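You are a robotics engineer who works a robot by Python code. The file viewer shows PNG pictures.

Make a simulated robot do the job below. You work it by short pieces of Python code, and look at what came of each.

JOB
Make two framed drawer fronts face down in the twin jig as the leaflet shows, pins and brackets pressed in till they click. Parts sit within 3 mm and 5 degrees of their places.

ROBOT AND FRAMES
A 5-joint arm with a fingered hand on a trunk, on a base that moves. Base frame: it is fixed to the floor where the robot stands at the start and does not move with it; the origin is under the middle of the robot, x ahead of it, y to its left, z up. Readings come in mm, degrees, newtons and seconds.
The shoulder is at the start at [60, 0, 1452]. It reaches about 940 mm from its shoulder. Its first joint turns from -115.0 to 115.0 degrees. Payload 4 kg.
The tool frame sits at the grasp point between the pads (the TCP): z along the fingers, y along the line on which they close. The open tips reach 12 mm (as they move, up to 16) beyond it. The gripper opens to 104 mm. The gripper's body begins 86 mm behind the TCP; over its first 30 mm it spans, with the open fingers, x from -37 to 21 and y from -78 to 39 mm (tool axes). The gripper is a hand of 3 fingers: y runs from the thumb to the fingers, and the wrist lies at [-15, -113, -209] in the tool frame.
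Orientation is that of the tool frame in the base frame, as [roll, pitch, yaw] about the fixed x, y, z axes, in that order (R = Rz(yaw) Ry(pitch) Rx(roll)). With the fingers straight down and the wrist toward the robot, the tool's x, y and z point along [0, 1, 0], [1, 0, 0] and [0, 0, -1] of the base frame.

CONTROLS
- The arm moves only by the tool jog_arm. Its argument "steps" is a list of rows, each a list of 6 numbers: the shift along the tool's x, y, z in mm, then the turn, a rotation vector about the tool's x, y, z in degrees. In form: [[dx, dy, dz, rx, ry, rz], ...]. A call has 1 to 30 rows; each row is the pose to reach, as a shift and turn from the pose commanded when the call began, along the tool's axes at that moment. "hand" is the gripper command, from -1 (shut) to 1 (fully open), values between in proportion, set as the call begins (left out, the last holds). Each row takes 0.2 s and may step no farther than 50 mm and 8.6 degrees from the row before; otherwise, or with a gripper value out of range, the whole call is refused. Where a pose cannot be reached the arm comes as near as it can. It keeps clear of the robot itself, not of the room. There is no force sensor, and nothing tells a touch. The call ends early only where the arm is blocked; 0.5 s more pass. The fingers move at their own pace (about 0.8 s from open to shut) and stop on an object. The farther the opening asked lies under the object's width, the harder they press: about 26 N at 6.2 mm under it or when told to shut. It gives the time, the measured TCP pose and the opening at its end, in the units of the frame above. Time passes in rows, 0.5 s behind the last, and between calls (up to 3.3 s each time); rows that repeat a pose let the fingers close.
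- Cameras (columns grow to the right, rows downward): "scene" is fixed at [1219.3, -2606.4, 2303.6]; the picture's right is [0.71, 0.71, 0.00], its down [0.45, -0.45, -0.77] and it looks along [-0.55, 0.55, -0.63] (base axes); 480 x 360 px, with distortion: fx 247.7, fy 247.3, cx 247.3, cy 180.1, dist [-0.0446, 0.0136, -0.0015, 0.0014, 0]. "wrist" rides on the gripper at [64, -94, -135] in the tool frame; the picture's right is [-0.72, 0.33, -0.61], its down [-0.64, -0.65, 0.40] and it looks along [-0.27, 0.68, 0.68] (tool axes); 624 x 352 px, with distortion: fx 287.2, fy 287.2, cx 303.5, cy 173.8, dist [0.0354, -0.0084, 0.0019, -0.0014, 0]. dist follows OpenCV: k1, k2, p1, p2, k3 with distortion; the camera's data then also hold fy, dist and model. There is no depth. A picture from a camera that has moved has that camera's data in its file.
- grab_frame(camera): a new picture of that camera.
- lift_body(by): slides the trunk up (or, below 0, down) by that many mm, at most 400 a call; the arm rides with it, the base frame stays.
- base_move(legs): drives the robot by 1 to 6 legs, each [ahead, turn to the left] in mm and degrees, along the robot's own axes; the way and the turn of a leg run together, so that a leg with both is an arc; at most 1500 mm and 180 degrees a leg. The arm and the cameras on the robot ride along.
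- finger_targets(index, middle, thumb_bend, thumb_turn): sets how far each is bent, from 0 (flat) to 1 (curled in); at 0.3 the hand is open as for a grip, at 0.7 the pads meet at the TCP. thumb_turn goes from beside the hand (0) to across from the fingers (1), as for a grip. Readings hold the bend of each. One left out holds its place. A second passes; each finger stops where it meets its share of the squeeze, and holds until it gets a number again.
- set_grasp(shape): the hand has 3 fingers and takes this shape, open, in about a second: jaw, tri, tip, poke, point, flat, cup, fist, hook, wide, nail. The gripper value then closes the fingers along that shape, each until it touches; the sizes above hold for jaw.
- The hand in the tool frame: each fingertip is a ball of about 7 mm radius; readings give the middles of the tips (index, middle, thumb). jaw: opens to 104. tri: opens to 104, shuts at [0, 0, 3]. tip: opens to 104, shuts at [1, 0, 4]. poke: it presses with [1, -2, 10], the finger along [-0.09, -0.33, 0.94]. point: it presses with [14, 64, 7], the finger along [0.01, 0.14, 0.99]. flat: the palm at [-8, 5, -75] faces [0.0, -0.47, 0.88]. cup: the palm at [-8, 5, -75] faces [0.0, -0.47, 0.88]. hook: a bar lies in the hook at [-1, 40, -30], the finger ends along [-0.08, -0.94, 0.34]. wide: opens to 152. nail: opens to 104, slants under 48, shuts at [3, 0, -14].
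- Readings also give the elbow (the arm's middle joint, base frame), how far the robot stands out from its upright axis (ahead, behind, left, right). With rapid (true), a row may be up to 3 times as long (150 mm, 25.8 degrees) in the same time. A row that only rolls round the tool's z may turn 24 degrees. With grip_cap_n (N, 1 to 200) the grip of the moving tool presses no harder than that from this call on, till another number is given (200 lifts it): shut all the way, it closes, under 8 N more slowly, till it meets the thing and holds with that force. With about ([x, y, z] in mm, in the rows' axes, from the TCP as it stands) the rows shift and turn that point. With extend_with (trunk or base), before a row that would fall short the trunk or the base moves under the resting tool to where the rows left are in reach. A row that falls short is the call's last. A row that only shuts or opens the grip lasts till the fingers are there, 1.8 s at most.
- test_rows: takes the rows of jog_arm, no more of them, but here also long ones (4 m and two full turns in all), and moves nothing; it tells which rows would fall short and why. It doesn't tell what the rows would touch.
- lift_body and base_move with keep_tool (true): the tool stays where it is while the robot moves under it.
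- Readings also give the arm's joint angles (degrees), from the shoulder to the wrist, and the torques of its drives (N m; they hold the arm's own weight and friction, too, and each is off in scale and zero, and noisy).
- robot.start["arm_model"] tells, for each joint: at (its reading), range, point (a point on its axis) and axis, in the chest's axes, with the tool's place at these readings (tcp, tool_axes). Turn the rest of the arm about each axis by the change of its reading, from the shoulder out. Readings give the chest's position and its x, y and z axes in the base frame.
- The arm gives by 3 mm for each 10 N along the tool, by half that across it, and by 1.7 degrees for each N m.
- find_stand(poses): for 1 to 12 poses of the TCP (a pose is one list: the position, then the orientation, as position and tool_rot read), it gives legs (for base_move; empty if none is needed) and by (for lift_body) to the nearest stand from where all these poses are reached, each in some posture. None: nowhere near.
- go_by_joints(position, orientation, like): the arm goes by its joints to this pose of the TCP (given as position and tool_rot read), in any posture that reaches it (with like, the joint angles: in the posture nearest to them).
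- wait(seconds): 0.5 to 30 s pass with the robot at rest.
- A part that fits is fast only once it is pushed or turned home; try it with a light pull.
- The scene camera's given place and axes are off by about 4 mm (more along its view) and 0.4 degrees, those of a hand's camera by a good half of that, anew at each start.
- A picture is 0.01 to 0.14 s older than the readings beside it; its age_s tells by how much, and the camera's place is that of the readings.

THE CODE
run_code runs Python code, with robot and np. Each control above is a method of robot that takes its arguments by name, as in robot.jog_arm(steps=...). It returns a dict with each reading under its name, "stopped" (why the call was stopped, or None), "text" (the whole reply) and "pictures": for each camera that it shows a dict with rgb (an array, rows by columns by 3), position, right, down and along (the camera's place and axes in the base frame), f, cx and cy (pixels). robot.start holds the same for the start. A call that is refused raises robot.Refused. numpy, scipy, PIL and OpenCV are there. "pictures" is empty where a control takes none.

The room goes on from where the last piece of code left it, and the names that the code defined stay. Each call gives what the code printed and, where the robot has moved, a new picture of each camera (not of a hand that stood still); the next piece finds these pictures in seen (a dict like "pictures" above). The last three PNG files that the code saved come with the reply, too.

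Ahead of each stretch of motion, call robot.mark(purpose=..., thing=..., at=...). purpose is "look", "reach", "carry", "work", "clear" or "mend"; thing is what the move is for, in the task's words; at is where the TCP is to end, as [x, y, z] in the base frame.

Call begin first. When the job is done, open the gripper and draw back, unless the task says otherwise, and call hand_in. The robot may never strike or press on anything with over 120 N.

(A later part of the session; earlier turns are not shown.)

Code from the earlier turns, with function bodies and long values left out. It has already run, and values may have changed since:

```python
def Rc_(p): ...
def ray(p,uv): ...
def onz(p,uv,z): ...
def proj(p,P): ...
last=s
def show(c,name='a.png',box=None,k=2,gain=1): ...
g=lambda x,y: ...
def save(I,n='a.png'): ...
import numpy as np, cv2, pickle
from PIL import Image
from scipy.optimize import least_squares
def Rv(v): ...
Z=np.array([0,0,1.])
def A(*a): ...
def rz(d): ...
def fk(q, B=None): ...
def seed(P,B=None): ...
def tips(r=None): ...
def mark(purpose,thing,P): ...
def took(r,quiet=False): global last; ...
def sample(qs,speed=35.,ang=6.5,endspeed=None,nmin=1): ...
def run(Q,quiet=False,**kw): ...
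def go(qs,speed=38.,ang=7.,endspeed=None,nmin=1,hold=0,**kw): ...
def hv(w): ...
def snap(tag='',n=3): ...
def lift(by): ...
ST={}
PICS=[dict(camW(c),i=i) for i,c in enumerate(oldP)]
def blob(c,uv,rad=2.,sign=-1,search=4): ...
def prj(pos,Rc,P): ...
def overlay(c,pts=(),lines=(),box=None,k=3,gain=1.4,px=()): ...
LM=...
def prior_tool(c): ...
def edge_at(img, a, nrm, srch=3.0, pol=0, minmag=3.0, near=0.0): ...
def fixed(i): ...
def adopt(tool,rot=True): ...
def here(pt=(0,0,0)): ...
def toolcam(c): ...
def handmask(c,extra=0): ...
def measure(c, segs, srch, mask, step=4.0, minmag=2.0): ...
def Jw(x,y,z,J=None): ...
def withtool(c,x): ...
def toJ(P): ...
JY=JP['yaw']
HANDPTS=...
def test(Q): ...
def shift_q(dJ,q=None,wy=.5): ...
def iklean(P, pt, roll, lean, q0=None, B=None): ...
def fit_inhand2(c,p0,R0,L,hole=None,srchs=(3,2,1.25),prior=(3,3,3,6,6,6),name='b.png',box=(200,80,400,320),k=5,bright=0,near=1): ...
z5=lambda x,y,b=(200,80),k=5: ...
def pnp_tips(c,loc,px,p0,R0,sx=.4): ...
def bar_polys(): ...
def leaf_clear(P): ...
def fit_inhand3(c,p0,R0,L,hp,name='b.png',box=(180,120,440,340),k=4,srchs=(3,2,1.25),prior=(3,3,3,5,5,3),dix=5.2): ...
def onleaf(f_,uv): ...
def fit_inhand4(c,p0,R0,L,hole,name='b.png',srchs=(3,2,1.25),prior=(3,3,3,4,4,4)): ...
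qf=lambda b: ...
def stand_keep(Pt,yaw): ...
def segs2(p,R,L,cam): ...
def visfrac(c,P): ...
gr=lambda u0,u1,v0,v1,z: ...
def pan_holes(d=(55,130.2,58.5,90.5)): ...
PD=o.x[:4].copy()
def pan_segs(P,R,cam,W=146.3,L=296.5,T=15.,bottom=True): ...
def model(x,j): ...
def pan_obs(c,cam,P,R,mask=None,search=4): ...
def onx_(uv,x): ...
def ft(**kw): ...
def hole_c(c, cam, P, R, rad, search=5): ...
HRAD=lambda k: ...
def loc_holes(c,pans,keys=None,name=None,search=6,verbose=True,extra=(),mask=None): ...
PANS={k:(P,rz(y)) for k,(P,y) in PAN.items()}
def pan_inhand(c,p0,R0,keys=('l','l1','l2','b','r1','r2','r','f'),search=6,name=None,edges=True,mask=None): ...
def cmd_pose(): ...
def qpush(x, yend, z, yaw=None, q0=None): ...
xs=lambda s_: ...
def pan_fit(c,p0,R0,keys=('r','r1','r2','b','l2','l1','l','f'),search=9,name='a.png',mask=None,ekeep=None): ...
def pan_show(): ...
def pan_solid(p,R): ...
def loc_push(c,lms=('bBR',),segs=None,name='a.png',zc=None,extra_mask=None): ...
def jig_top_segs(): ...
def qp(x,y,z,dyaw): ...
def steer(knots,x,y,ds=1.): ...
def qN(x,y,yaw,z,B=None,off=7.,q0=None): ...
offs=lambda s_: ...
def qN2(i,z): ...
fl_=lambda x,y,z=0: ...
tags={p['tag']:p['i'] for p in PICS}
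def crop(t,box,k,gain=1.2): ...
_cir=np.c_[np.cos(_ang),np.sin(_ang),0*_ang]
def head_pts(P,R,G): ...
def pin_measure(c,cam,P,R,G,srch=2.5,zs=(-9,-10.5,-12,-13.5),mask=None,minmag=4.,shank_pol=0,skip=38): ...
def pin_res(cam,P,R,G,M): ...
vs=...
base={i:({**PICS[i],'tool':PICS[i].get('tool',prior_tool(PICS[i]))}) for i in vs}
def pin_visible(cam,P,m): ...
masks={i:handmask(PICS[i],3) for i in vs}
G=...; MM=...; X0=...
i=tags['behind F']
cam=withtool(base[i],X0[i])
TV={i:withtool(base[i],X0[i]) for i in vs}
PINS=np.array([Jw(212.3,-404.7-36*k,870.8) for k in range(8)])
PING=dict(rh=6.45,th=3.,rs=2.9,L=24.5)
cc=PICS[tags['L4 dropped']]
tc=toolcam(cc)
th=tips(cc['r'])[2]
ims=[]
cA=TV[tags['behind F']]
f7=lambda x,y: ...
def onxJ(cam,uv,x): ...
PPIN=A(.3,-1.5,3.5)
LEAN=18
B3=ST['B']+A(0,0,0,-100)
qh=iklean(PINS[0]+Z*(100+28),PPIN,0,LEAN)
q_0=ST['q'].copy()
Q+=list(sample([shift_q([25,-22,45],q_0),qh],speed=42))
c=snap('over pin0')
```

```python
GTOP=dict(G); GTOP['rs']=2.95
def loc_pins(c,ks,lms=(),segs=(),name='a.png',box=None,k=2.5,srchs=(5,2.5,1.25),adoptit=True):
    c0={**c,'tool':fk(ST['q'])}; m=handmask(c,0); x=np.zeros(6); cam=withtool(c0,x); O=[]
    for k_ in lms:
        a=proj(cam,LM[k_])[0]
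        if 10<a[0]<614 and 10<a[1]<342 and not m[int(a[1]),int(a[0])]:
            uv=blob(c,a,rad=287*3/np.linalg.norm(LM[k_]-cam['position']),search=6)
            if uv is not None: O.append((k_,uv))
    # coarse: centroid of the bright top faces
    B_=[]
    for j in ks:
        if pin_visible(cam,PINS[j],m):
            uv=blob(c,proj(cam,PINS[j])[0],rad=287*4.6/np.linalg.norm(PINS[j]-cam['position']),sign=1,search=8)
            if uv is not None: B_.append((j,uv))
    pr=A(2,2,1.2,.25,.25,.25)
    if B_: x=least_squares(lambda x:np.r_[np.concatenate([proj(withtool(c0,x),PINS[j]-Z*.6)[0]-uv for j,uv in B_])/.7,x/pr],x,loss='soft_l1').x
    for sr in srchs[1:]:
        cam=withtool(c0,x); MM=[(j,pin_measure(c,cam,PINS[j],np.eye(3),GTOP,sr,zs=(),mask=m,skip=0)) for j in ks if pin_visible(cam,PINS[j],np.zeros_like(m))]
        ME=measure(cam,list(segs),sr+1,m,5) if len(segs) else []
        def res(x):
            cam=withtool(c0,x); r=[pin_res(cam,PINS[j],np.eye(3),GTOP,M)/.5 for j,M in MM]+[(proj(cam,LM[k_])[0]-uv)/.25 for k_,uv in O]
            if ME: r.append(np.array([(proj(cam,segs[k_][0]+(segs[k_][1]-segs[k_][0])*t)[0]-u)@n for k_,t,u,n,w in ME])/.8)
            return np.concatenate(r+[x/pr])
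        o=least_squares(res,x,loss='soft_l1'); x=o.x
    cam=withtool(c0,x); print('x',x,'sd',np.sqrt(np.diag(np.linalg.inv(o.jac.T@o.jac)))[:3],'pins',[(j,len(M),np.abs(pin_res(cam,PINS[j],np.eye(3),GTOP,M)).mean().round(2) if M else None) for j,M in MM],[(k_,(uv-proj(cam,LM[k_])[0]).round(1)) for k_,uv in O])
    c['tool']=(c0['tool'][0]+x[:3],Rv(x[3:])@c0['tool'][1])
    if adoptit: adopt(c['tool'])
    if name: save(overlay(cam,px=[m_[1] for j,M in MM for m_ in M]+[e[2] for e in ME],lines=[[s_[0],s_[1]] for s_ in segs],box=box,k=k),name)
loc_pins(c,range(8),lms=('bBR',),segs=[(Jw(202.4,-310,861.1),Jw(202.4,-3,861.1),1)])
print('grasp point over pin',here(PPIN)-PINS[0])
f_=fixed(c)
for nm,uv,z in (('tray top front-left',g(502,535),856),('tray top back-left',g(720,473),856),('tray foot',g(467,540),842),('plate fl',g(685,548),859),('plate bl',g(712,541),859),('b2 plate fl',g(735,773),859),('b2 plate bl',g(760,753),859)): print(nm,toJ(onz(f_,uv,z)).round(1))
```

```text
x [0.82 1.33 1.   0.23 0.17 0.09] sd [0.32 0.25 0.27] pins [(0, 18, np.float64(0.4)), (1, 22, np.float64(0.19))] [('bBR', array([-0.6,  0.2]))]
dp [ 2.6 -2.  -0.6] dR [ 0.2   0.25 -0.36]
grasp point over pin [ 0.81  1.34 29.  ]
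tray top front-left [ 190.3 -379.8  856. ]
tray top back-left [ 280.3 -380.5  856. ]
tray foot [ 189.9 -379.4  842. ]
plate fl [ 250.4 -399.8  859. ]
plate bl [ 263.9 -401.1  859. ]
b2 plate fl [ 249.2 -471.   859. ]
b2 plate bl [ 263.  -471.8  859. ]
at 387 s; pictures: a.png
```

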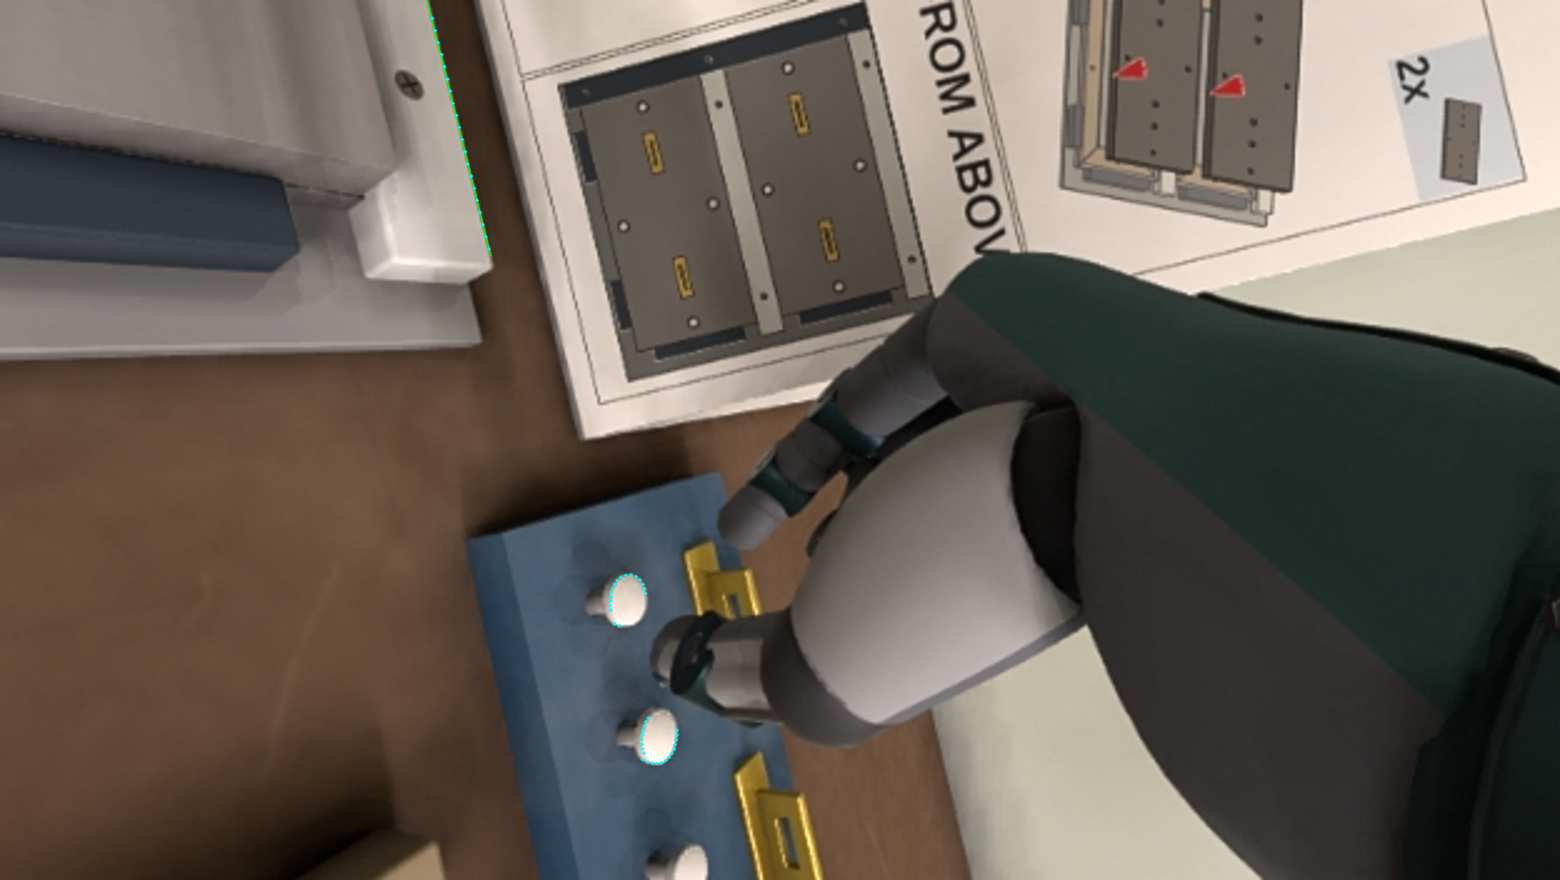

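```python
def pin_lines(P,R,G,zs=(-15,)):
    cl=np.r_[_cir,_cir[:1]][::2]
    return [(cl*r+A(0,0,z))@R.T+P for r,z in [(G['rh']-.9,0),(G['rh'],-.9),(G['rh'],-G['th'])]+[(G['rs'],z) for z in zs]]
f_=fixed(c); box=(225,220,285,315)
I1=overlay(f_,box=box,k=10,gain=1.1); I2=overlay(f_,lines=pin_lines(PINS[0],np.eye(3),PING)+pin_lines(PINS[1],np.eye(3),PING),box=box,k=10,gain=1.1)
save(np.hstack([I1,I2]),'a.png')
```

```text
at 387 s; pictures: a.png
```

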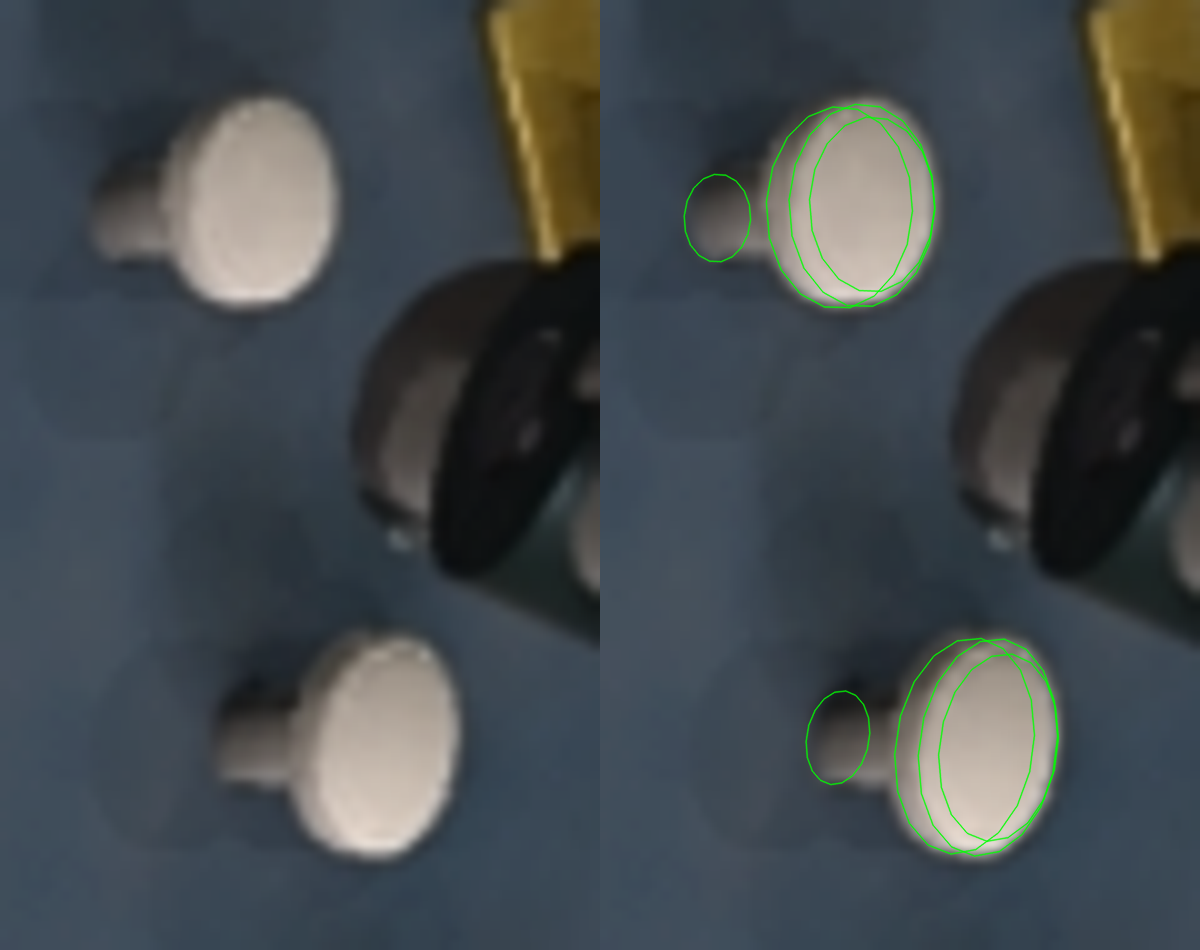

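```python
PING=dict(rh=6.75,th=3.3,rs=3.0,L=24.5)
PPIN=A(0,-.7,4.0)
Gp=PINS[0]-Z*2.1
go([iklean(Gp+Z*h,PPIN,0,LEAN) for h in (14,0)],speed=12,endspeed=3)
c=snap('at pin0'); loc_pins(c,range(8),lms=('bBR',),segs=[(Jw(202.4,-310,861.1),Jw(202.4,-3,861.1),1)],box=(200,150,400,352),k=5)
p,R=fk(ST['q']); print('head in tool',R.T@(Gp-p),tips()[[0,2]],[ (here(t)[2]-PINS[0][2]).round(2) for t in tips()[[0,2]]])
```

```text
t 388.8 tcp [ 901.  -258.7  870.5] read-cmd [-2.4  0.4 -2. ] [-0.4 -0.1  0.4] dq [-0.   0.2 -0.4  0.3 -0.2] w 20.5 cz 1272.3 tq [ -0.01 -21.45  -8.    -0.52   0.06]
x [-0.79 -0.15 -0.79 -0.21 -0.02  0.21] sd [0.8  0.35 0.72] pins [(0, 13, np.float64(0.13)), (1, 2, np.float64(0.22))] []
dp [ 1.8 -2.2 -1.4] dR [-0.01  0.23 -0.15]
head in tool [-0.55  0.03  3.35] [[ -0.2  19.    4.6]
 [  0.  -20.2   3.6]] [np.float64(-3.43), np.float64(-2.47)]
at 389 s; pictures: scene, wrist, a.png
```

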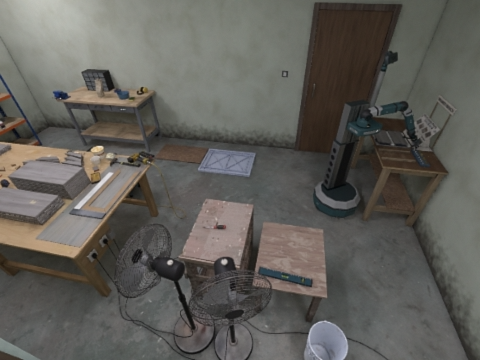

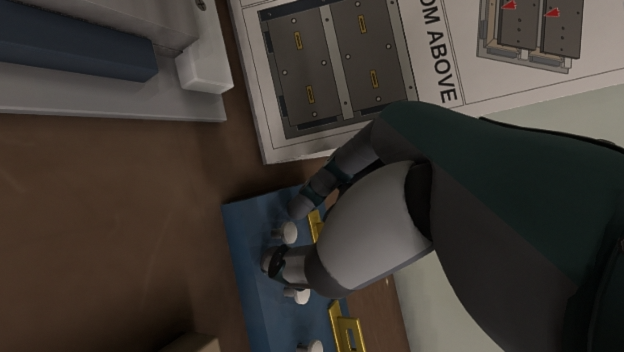

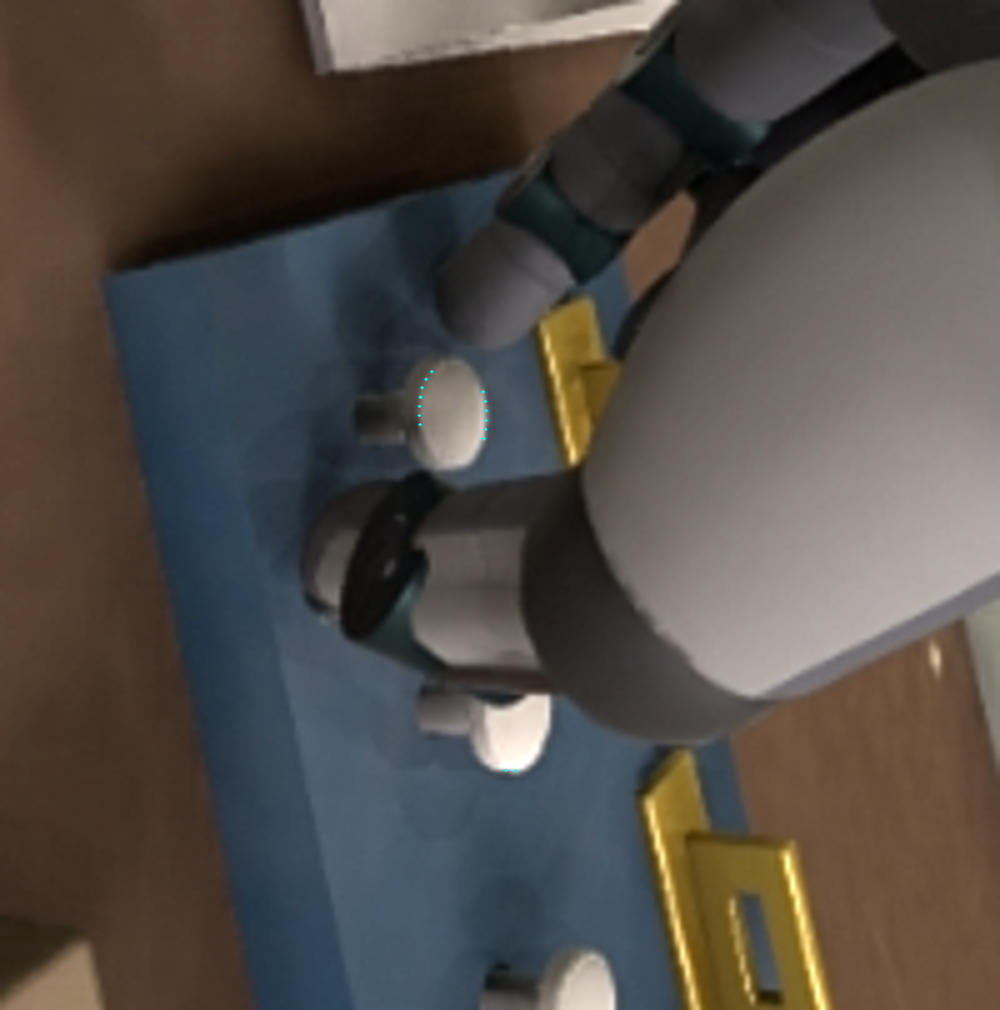

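```python
import inspect
c=snap('pin0_open'); show(c,'a.png',None,2); print(list(PICS)[-8:])
```

```text
(352, 624, 3), dtype=uint8), 'tag': 'over pin0', 'r': {'stopped': None, 'text': 'clock: 387.3\nposition: [893.5, 290.2, 902.2]\ntool_rot: [179.9, 18.0, 159.3]\ngripper_width: 20.5\nshape: tip\nbend: [0.6, 0.93, 0.61, 1.0]\nfingertips: [[-0.2, 19.0, 4.6], [-9.4, -3.1, -47.2], [0.0, -20.2, 3.6]]\njoint angles: [-70.1, 64.1, 0.0, 83.9, 0.0, -8.6, -28.2]\njoint torques: [0.08, -21.23, -0.97, -8.31, 0.01, -0.56, 0.07]\nelbow: [656.2, 42.5, 1386.3]\ntrunk travel left (down, up): [-786.0, 204.0]\nrobot x, y, heading: [383.8, -173.2, -23.1]\nstands out: [308.0, 286.0, 668.0, 326.0]\nchest position: [380.7, -170.0, 1272.3]\nchest axes: [[0.9195, -0.393, 0.0], [0.393, 0.9195, -0.0002], [0.0, 0.0002, 1.0]]', 'clock': 387.3, 'position': [893.5, 290.2, 902.2], 'tool_rot': [179.9, 18.0, 159.3], 'gripper_width': 20.5, 'shape': 'tip', 'bend': [0.6, 0.93, 0.61, 1.0], 'fingertips': [[-0.2, 19.0, 4.6], [-9.4, -3.1, -47.2], [0.0, -20.2, 3.6]], 'joint angles': [-70.1, 64.1, 0.0, 83.9, 0.0, -8.6, -28.2], 'joint torques': [0.08, -21.23, -0.97, -8.31, 0.01, -0.56, 0.07], 'elbow': [656.2, 42.5, 1386.3], 'trunk travel left (down, up)': [-786.0, 204.0], 'robot x, y, heading': [383.8, -173.2, -23.1], 'stands out': [308.0, 286.0, 668.0, 326.0], 'chest position': [380.7, -170.0, 1272.3], 'chest axes': [[0.9195, -0.393, 0.0], [0.393, 0.9195, -0.0002], [0.0, 0.0002, 1.0]]}, 'st': {'q': array([-70.16,  63.94,  84.18,  -8.78, -28.35]), 'B': array([ 221.67, -353.05,  -57.01, 1273.1 ]), 'dp': array([ 1.81, -3.38, -1.56]), 'dR': array([[ 1.  ,  0.01,  0.  ],
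       [-0.01,  1.  ,  0.  ],
       [-0.  , -0.  ,  1.  ]])}, 'i': 136, 'tool': (array([ 905.08, -257.66,  903.22]), array([[-0.55,  0.82,  0.17],
       [ 0.78,  0.57, -0.25],
       [-0.3 , -0.  , -0.95]]))}, {'position': array([ 765.51, -230.07,  978.9 ]), 'right': array([ 0.55, -0.2 ,  0.81]), 'down': array([-0.1 , -0.98, -0.18]), 'along': array([ 0.83,  0.02, -0.56]), 'f': 287.2, 'cx': 303.5, 'cy': 173.8, 'fy': 287.2, 'dist': array([ 0.04, -0.01,  0.  , -0.  ,  0.  ]), 'model': 'radial', 'age_s': 0.046, 'rgb': array([[[ 31,  35,  41],
        [ 31,  35,  41],
        [ 30,  33,  39],
        ...,
        [162, 150, 142],
        [161, 150, 143],
        [160, 149, 143]],

       [[ 31,  35,  42],
        [ 32,  36,  41],
        [ 30,  35,  40],
        ...,
        [161, 150, 142],
        [158, 148, 142],
        [155, 145, 140]],

       [[ 32,  36,  42],
        [ 32,  36,  41],
        [ 31,  35,  41],
        ...,
        [162, 151, 144],
        [156, 146, 141],
        [148, 139, 135]],

       ...,

       [[ 62,  45,  34],
        [ 61,  44,  33],
        [ 60,  43,  32],
        ...,
        [  9,  12,  10],
        [  9,  12,  10],
        [  9,  12,  10]],

       [[ 61,  44,  33],
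        [ 60,  43,  33],
        [ 60,  43,  32],
        ...,
        [ 10,  12,  11],
        [  9,  11,  10],
        [  9,  11,  10]],

       [[ 61,  45,  34],
        [ 60,  44,  33],
        [ 59,  43,  32],
        ...,
        [  9,  11,  10],
        [ 10,  12,  11],
        [ 10,  12,  11]]], shape=(352, 624, 3), dtype=uint8), 'tag': 'at pin0', 'r': {'stopped': None, 'text': "clock: 388.8\nposition: [892.1, 287.8, 870.5]\ntool_rot: [-179.8, 18.4, 159.7]\ngripper_width: 20.5\nshape: tip\nbend: [0.6, 0.93, 0.61, 1.0]\nfingertips: [[-0.2, 19.0, 4.6], [-9.4, -3.1, -47.2], [0.0, -20.2, 3.6]]\njoint angles: [-70.1, 68.3, 0.0, 81.6, 0.0, -10.6, -29.0]\njoint torques: [-0.01, -21.45, -1.02, -8.0, 0.0, -0.52, 0.06]\nelbow: [662.3, 47.1, 1363.1]\njoints allow a turn about the tool's z of: [0.0, 0.0]\ntrunk travel left (down, up): [-786.0, 204.0]\nrobot x, y, heading: [383.8, -173.2, -23.1]\nstands out: [308.0, 286.0, 665.0, 326.0]\nchest position: [380.9, -169.8, 1272.3]\nchest axes: [[0.9195, -0.393, 0.0], [0.393, 0.9195, -0.0004], [0.0002, 0.0003, 1.0]]", 'clock': 388.8, 'position': [892.1, 287.8, 870.5], 'tool_rot': [-179.8, 18.4, 159.7], 'gripper_width': 20.5, 'shape': 'tip', 'bend': [0.6, 0.93, 0.61, 1.0], 'fingertips': [[-0.2, 19.0, 4.6], [-9.4, -3.1, -47.2], [0.0, -20.2, 3.6]], 'joint angles': [-70.1, 68.3, 0.0, 81.6, 0.0, -10.6, -29.0], 'joint torques': [-0.01, -21.45, -1.02, -8.0, 0.0, -0.52, 0.06], 'elbow': [662.3, 47.1, 1363.1], "joints allow a turn about the tool's z of": [0.0, 0.0], 'trunk travel left (down, up)': [-786.0, 204.0], 'robot x, y, heading': [383.8, -173.2, -23.1], 'stands out': [308.0, 286.0, 665.0, 326.0], 'chest position': [380.9, -169.8, 1272.3], 'chest axes': [[0.9195, -0.393, 0.0], [0.393, 0.9195, -0.0004], [0.0002, 0.0003, 1.0]]}, 'st': {'q':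 array([-70.09,  68.09,  82.02, -10.88, -28.75]), 'B': array([ 221.67, -353.05,  -57.01, 1273.1 ]), 'dp': array([ 2.63, -2.05, -0.56]), 'dR': array([[ 1.  ,  0.01,  0.  ],
       [-0.01,  1.  , -0.  ],
       [-0.  ,  0.  ,  1.  ]])}, 'i': 137, 'tool': (array([ 902.56, -259.24,  871.71]), array([[-0.55,  0.81,  0.18],
       [ 0.77,  0.58, -0.25],
       [-0.31, -0.  , -0.95]]))}, {'position': array([ 765.51, -230.07,  978.9 ]), 'right': array([ 0.55, -0.2 ,  0.81]), 'down': array([-0.1 , -0.98, -0.18]), 'along': array([ 0.83,  0.02, -0.56]), 'f': 287.2, 'cx': 303.5, 'cy': 173.8, 'fy': 287.2, 'dist': array([ 0.04, -0.01,  0.  , -0.  ,  0.  ]), 'model': 'radial', 'age_s': 0.046, 'rgb': array([[[ 32,  36,  42],
        [ 32,  35,  41],
        [ 31,  34,  41],
        ...,
        [165, 153, 146],
        [165, 153, 146],
        [164, 154, 147]],

       [[ 31,  36,  42],
        [ 31,  35,  42],
        [ 31,  35,  41],
        ...,
        [166, 153, 146],
        [162, 151, 145],
        [158, 149, 143]],

       [[ 33,  38,  44],
        [ 32,  37,  43],
        [ 32,  36,  42],
        ...,
        [165, 153, 147],
        [160, 150, 144],
        [151, 143, 139]],

       ...,

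       [[ 63,  45,  34],
        [ 63,  46,  35],
        [ 62,  45,  34],
        ...,
        [ 10,  13,  11],
        [ 10,  13,  10],
        [ 10,  13,  11]],

       [[ 63,  46,  35],
        [ 63,  46,  35],
        [ 62,  45,  34],
        ...,
        [ 10,  13,  11],
        [ 10,  13,  11],
        [ 11,  13,  11]],

       [[ 61,  44,  34],
        [ 62,  45,  34],
        [ 62,  44,  33],
        ...,
        [ 11,  14,  11],
        [ 10,  12,  11],
        [ 10,  12,  11]]], shape=(352, 624, 3), dtype=uint8), 'tag': 'pin0_open', 'r': {'stopped': None, 'text': "clock: 388.8\nposition: [892.1, 287.8, 870.5]\ntool_rot: [-179.8, 18.4, 159.7]\ngripper_width: 20.5\nshape: tip\nbend: [0.6, 0.93, 0.61, 1.0]\nfingertips: [[-0.2, 19.0, 4.6], [-9.4, -3.1, -47.2], [0.0, -20.2, 3.6]]\njoint angles: [-70.1, 68.3, 0.0, 81.6, 0.0, -10.6, -29.0]\njoint torques: [-0.01, -21.45, -1.02, -8.0, 0.0, -0.52, 0.06]\nelbow: [662.3, 47.1, 1363.1]\njoints allow a turn about the tool's z of: [0.0, 0.0]\ntrunk travel left (down, up): [-786.0, 204.0]\nrobot x, y, heading: [383.8, -173.2, -23.1]\nstands out: [308.0, 286.0, 665.0, 326.0]\nchest position: [380.9, -169.8, 1272.3]\nchest axes: [[0.9195, -0.393, 0.0], [0.393, 0.9195, -0.0004], [0.0002, 0.0003, 1.0]]", 'clock': 388.8, 'position': [892.1, 287.8, 870.5], 'tool_rot': [-179.8, 18.4, 159.7], 'gripper_width': 20.5, 'shape': 'tip', 'bend': [0.6, 0.93, 0.61, 1.0], 'fingertips': [[-0.2, 19.0, 4.6], [-9.4, -3.1, -47.2], [0.0, -20.2, 3.6]], 'joint angles': [-70.1, 68.3, 0.0, 81.6, 0.0, -10.6, -29.0], 'joint torques': [-0.01, -21.45, -1.02, -8.0, 0.0, -0.52, 0.06], 'elbow': [662.3, 47.1, 1363.1], "joints allow a turn about the tool's z of": [0.0, 0.0], 'trunk travel left (down, up)': [-786.0, 204.0], 'robot x, y, heading': [383.8, -173.2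, -23.1], 'stands out': [308.0, 286.0, 665.0, 326.0], 'chest position': [380.9, -169.8, 1272.3], 'chest axes': [[0.9195, -0.393, 0.0], [0.393, 0.9195, -0.0004], [0.0002, 0.0003, 1.0]]}, 'st': {'q': array([-70.09,  68.09,  82.02, -10.88, -28.75]), 'B': array([ 221.67, -353.05,  -57.01, 1273.1 ]), 'dp': array([ 1.84, -2.2 , -1.36]), 'dR': array([[ 1.,  0.,  0.],
       [-0.,  1.,  0.],
       [-0., -0.,  1.]])}, 'i': 138}]
at 389 s; pictures: a.png
```

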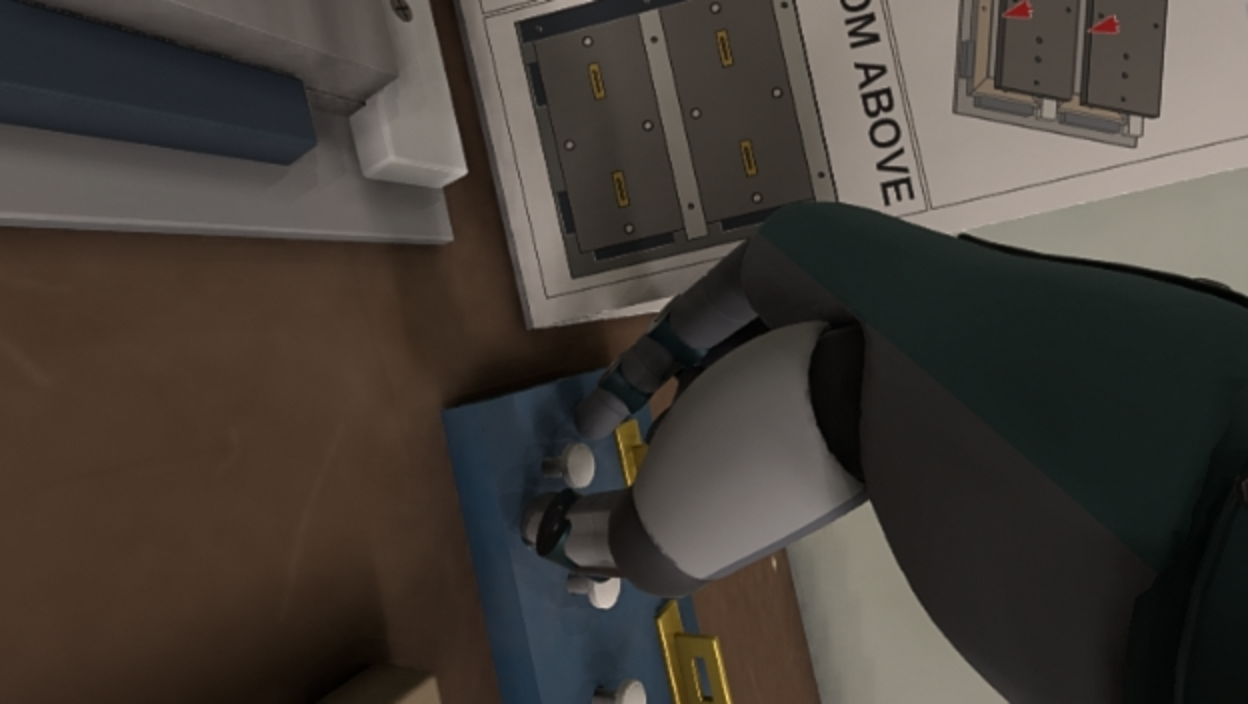

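```python
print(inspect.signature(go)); 
r=robot.jog_arm(steps=[[0,0,0,0,0,0]],hand=-1,grip_cap_n=6); took(r)
print(last['gripper_width'],tips().tolist(),last['bend'],last['clock'])
c=snap('pin0_closed'); show(c,'a.png',(220,170,360,300),6,1.4)
```

```text
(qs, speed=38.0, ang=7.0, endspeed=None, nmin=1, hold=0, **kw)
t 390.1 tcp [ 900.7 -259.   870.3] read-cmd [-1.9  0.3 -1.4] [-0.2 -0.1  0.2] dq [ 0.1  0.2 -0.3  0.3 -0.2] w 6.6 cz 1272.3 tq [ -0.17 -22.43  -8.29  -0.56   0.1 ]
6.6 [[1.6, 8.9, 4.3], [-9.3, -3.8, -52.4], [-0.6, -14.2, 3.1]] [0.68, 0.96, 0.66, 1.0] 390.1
at 390 s; pictures: scene, wrist, a.png
```

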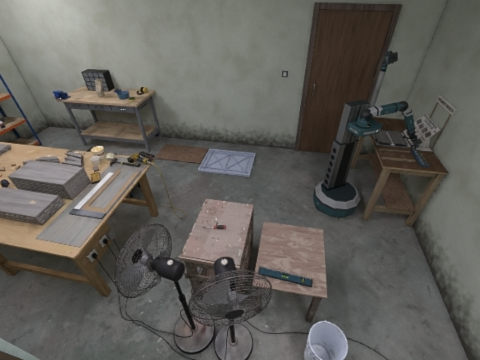

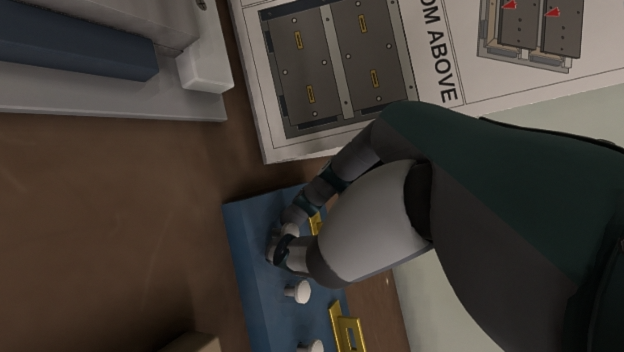

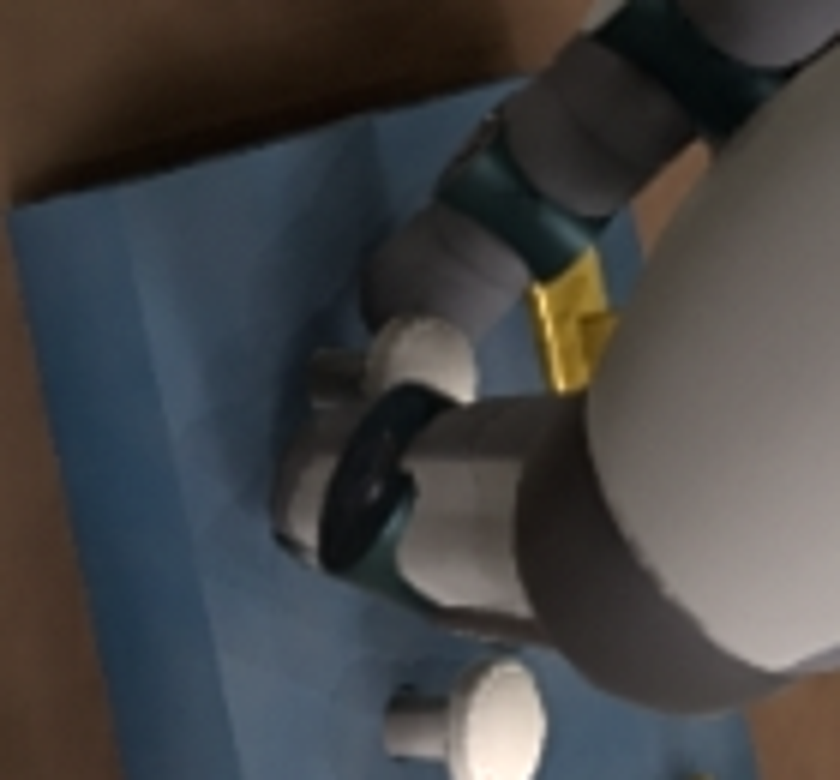

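```python
print(last['position'],last['tool_rot'])
c=PICS[-1]
loc_pins(c,[1,2],name=None,adoptit=False)
p,R=c['tool']; print('head in tool',(R.T@(PINS[0]-p)).round(1),'up in tool',(R.T@Z).round(2))
cam=withtool(c,np.zeros(6))
T=tips()
cl=np.r_[_cir,_cir[:1]]
def ball(cam,C,r=7):
    d=C-cam['position']; d/=np.linalg.norm(d); a=np.cross(d,Z); a/=np.linalg.norm(a); b=np.cross(d,a)
    return C+r*(cl[:,:1]*a+cl[:,1:2]*b)
save(overlay(cam,lines=pin_lines(PINS[0],np.eye(3),PING)+[ball(cam,p+R@T[0]),ball(cam,p+R@T[2])],box=(250,195,330,275),k=11),'a.png')
for i in (0,2): print('tip rel head',(p+R@T[i]-PINS[0]).round(1),np.linalg.norm((p+R@T[i]-PINS[0])[:2]).round(1))
```

```text
[892.0, 287.4, 870.3] [-179.8, 18.4, 159.7]
x [ 1.38 -1.01  0.72 -0.01  0.01  0.01] sd [1.42 0.83 1.21] pins [(1, 6, np.float64(0.39))] []
head in tool [ 0.6 -0.5  1.5] up in tool [-0.31 -0.   -0.95]
tip rel head [ 7.6  5.6 -3. ] 9.4
tip rel head [-10.2  -9.3  -1.1] 13.8
at 390 s; pictures: a.png
```

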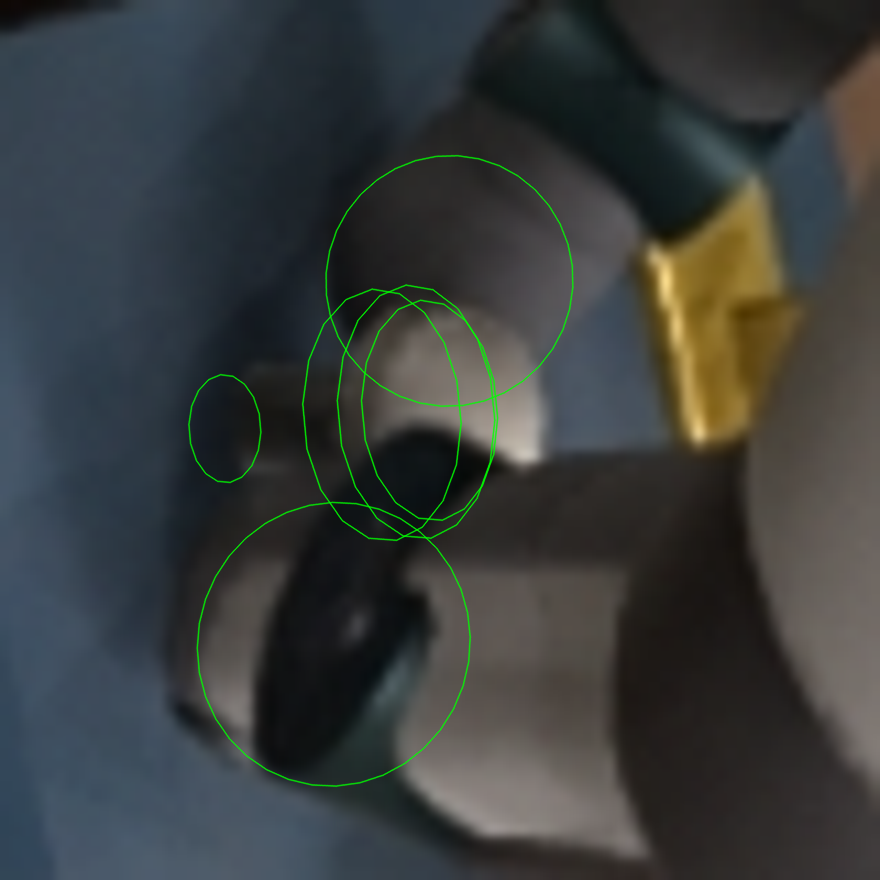

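```python
def cropim(c,box,k,gain=1.,gam=1.):
    a=np.clip((c['rgb'].astype(float)/255*gain),0,1)**gam*255
    I=Image.fromarray(a.astype(np.uint8)).crop(box); return I.resize((int(I.width*k),int(I.height*k)),Image.BICUBIC)
def side(ims,name='a.png'):
    W_=sum(i.width for i in ims); H_=max(i.height for i in ims); o=Image.new('RGB',(W_,H_)); x=0
    for i in ims: o.paste(i,(x,0)); x+=i.width
    o.save(name)
side([cropim(PICS[-2],(255,195,320,275),10,1.2,.7),cropim(PICS[-1],(255,195,320,275),10,1.2,.7)])
```

```text
at 390 s; pictures: a.png
```

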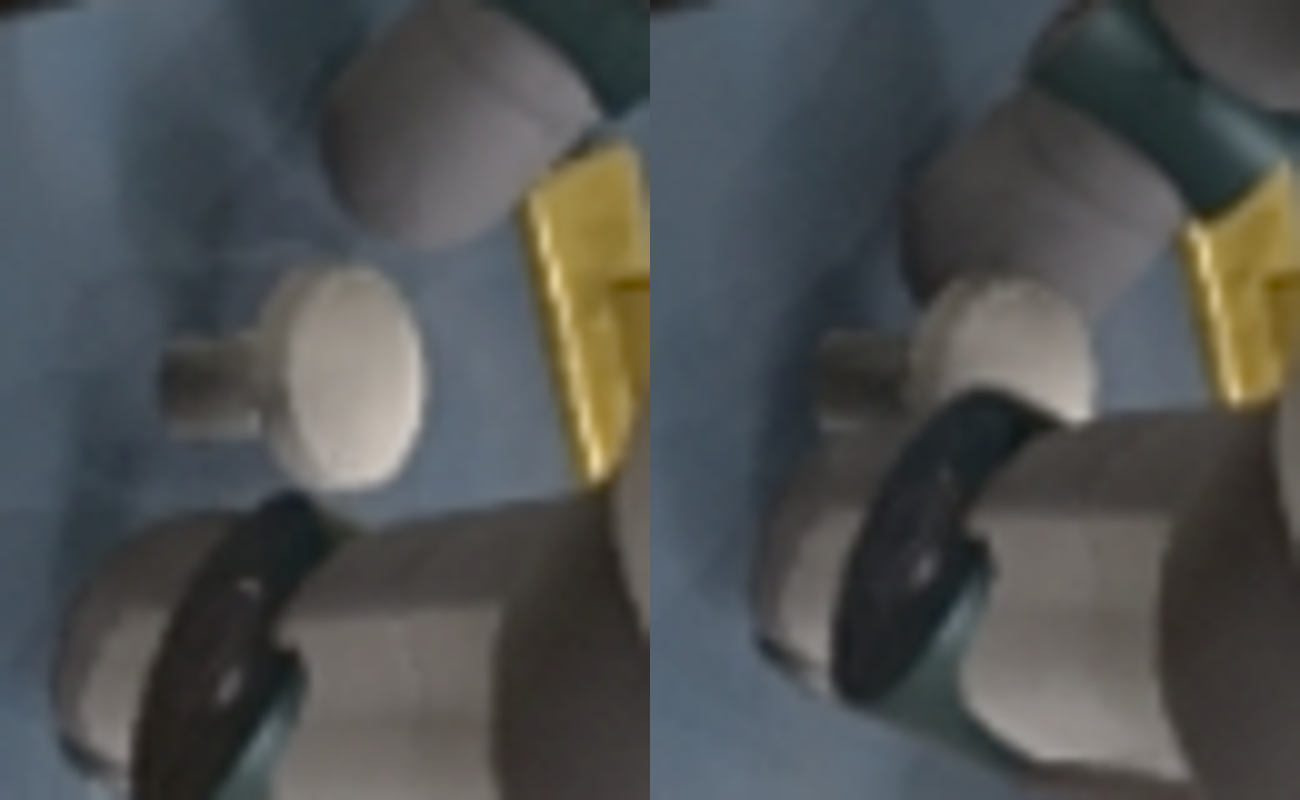

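```python
mark('carry','pin',LM['Fr']+Z*12)
P0=here(PPIN)
qs=[iklean(P0+Z*h,PPIN,0,LEAN) for h in (7,15,26)]
run(qs)
print(last['gripper_width'],tips().tolist())
c=snap('pin0_up'); side([cropim(PICS[-2],(245,195,320,275),9,1.2,.7),cropim(c,(245,195,320,275),9,1.2,.7)])
```

```text
t 391.2 tcp [ 901.3 -258.6  895.1] read-cmd [-1.3  0.6 -2.6] [ 0.  -0.  -0.1] dq [ 0.1  0.3 -0.3  0.3  0.1] w 8.7 cz 1272.3 tq [  0.03 -21.49  -8.29  -0.37   0.07]
8.7 [[1.3, 8.1, 4.4], [-10.2, -2.4, -57.0], [0.9, -13.0, 3.3]]
at 391 s; pictures: scene, wrist, a.png
```

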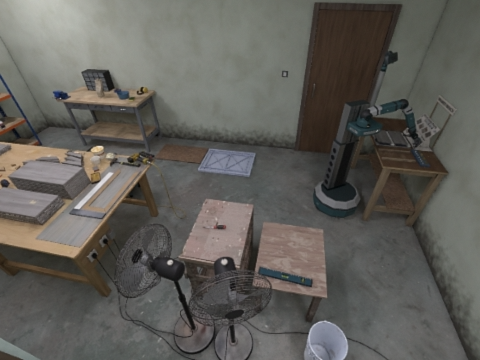

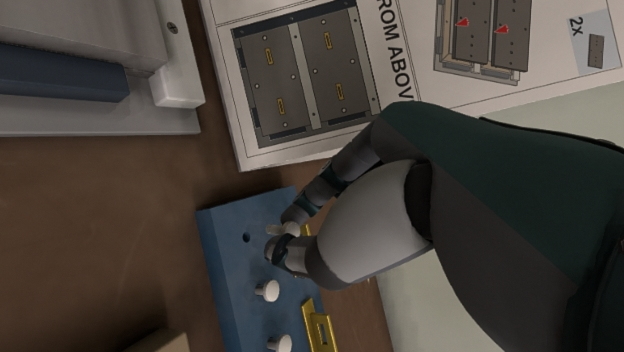

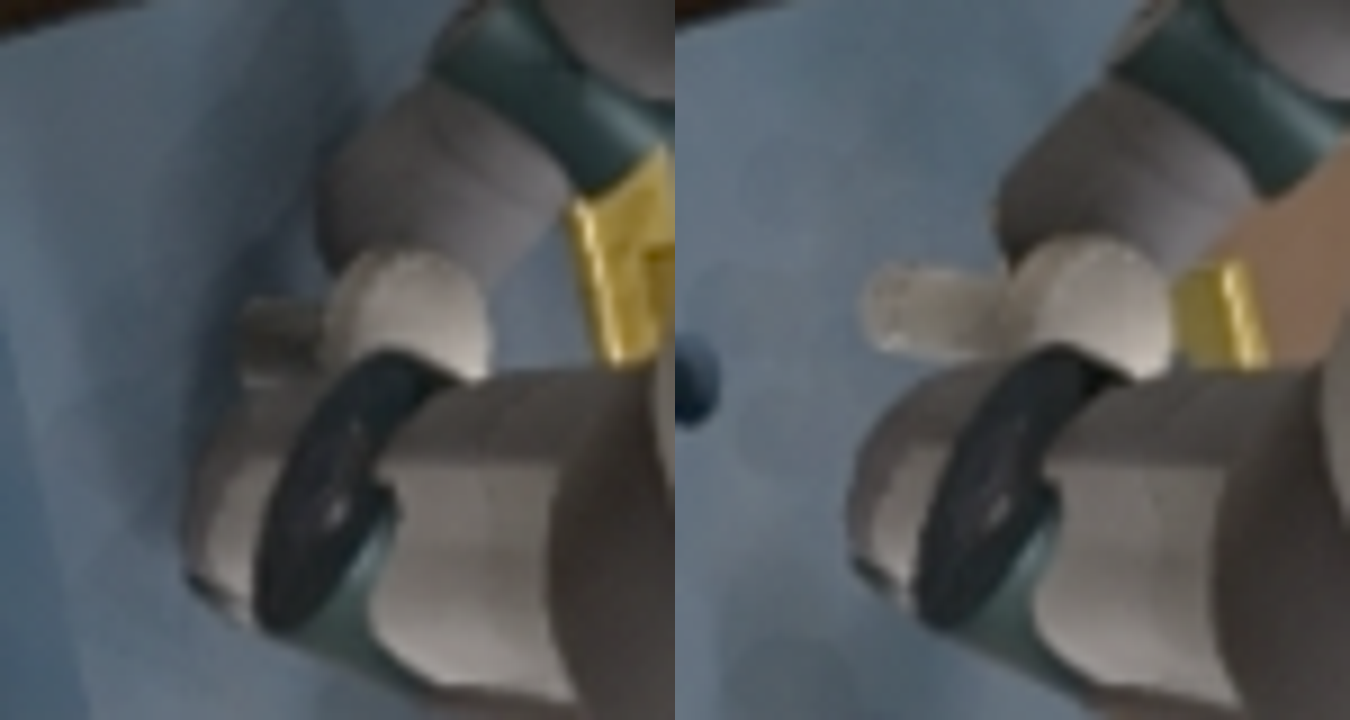

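```python
c=snap('pin0_up2',8)
cam=toolcam(c)
print({k:(np.round(v,2) if k!='rgb' else 0) for k,v in cam.items() if k in('position','right','down','along','f','cx','cy')})
I=cropim(c,(260,215,305,245),28,1.3,.8); 
from PIL import ImageDraw
d=ImageDraw.Draw(I)
for x in range(260,305,5): d.line([((x-260+.5)*28,0),((x-260+.5)*28,12)],fill='red'); d.text(((x-260+.5)*28+3,12),str(x),fill='yellow')
for y in range(215,245,5): d.line([(0,(y-215+.5)*28),(12,(y-215+.5)*28)],fill='red'); d.text((14,(y-215+.5)*28),str(y),fill='yellow')
I.save('a.png')
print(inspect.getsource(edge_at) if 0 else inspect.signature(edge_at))
```

```text
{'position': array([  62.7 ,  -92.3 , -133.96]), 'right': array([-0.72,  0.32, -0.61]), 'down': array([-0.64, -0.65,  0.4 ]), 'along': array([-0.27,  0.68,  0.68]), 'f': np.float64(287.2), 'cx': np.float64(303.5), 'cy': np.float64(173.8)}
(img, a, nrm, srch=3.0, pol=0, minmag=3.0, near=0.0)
at 391 s; pictures: a.png
```

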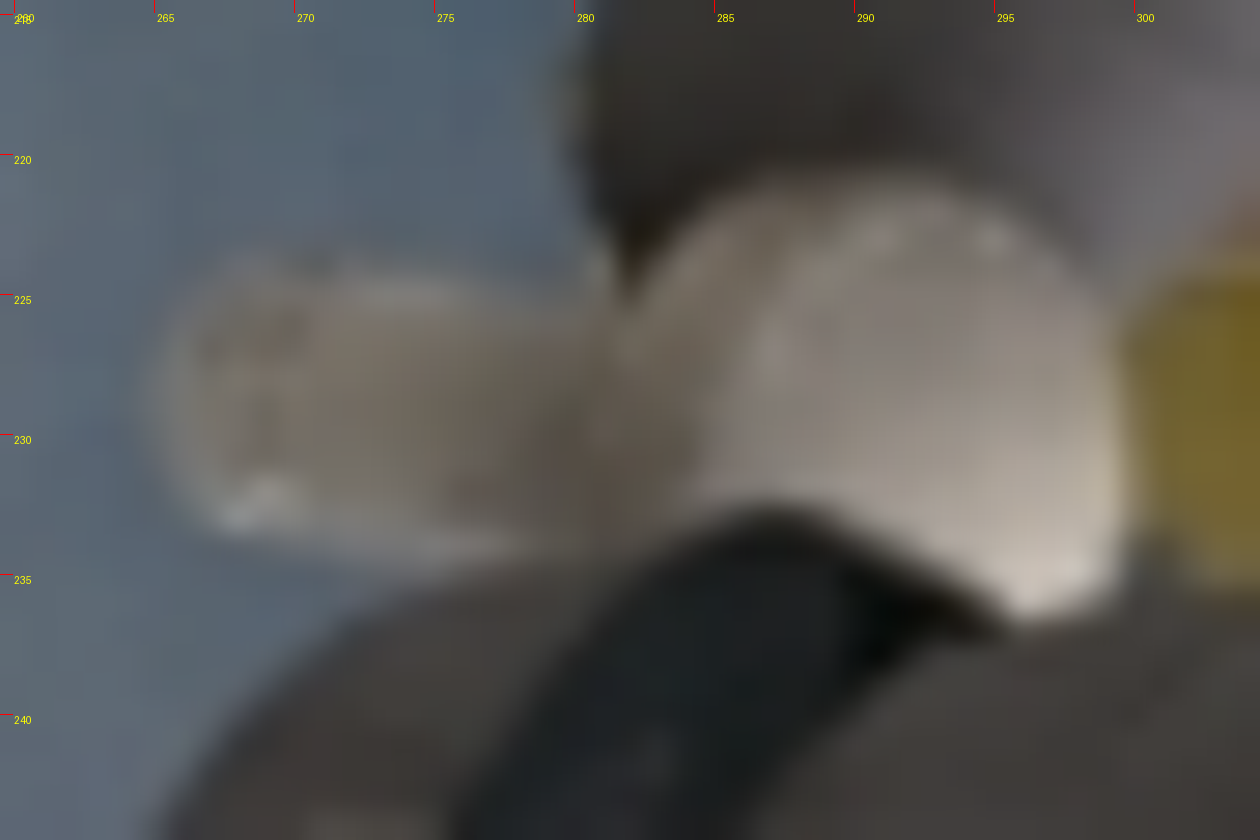

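```python
def axR(a,b):
    # pin frame in the tool: z up along the pin (tool -z leaned), a about tool y, b about tool x
    return Rv([b,0,0])@Rv([0,a,0])@np.diag([1,-1,-1.])
def pin_parts(P,R,L,G=PING):
    head=head_pts(P,R,G); top=np.concatenate([_cir*r+A(0,0,z) for r,z in ((G['rh']-.9,0),(G['rh'],-.9))])@R.T+P
    sh=np.concatenate([_cir*r+A(0,0,z) for r,z in ((G['rs'],-3),(G['rs'],-L+1.0),(G['rs']-.9,-L))])@R.T+P
    return {'h':head,'t':top,'s':sh}
def sd_hull(H,u):
    h=H[cv2.convexHull(H.astype(np.float32),returnPoints=False)[:,0]]; e=np.roll(h,-1,0)-h; n=np.c_[e[:,1],-e[:,0]]; n/=np.linalg.norm(n,axis=1)[:,None]+1e-12
    n*=np.sign(((h-h.mean(0))*n).sum(1))[:,None]
    return ((u[:,None,:]-h[None])*n[None]).sum(2).max(1)
def fit_pin_pts(cam,obs,mid,L0=24.5,sL=3.,x0=None,smid=(1.,.8,1.)):
    pos,Rc=cam['position'],Rc_(cam)
    def res(x):
        R=axR(x[3],x[4]); pr=pin_parts(x[:3],R,x[5]); r=[sd_hull(prj(pos,Rc,pr[k]),np.array(v,float))/.35 for k,v in obs.items() if len(v)]
        return np.concatenate(r+[(x[:3]-R[:,2]*2-mid)/A(*smid),[(x[5]-L0)/sL,(x[3]-LEAN)/12,x[4]/12]])
    o=least_squares(res,np.r_[mid-A(.6,0,1.9),LEAN,0,L0] if x0 is None else x0,loss='soft_l1',diff_step=None,x_scale=[1,1,1,3,3,1]); x=o.x
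    C=np.linalg.inv(o.jac.T@o.jac); R=axR(x[3],x[4]); 
    print('head',x[:3].round(2),'a,b',x[3:5].round(1),'L',x[5].round(1),'sd',np.sqrt(np.diag(C)).round(2),'tip',(x[:3]-R[:,2]*x[5]).round(2),'rms',np.sqrt(np.mean(o.fun[:-6]**2)).round(2))
    return x
obs={'h':[(282,225.3),(284,222.6),(287,220.8),(291,220.6),(295,221.8),(298,224.6),(299.6,228),(299.9,231.5),(299.3,235)],
     't':[(284.2,231),(285.4,226.5),(287.8,223)],
     's':[(272,224.0),(276,224.5),(279,225),(270,233.6),(274,234.4),(264.6,228.5),(265.7,225.5),(266,232)]}
print(axR(18,0)[:,2])
x=fit_pin_pts(cam,obs,A(.8,-2.5,3.8))
def pin_draw(P,R,L,G=PING):
    cl=np.r_[_cir,_cir[:1]]
    return [(cl*r+A(0,0,z))@R.T+P for r,z in [(G['rh']-.9,0),(G['rh'],-G['th']),(G['rs'],-L+1),(G['rs']-.9,-L)]]
save(overlay(cam,lines=pin_draw(x[:3],axR(x[3],x[4]),x[5]),box=(255,210,310,250),k=20),'a.png')
```

```text
[-0.31  0.   -0.95]
head [-0.2  -2.   -2.54] a,b [ 19.8 -13.5] L 22.8 sd [0.64 1.06 1.4  1.52 1.26 0.79] tip [ 7.52  2.99 18.35] rms 0.78
at 391 s; pictures: a.png
```

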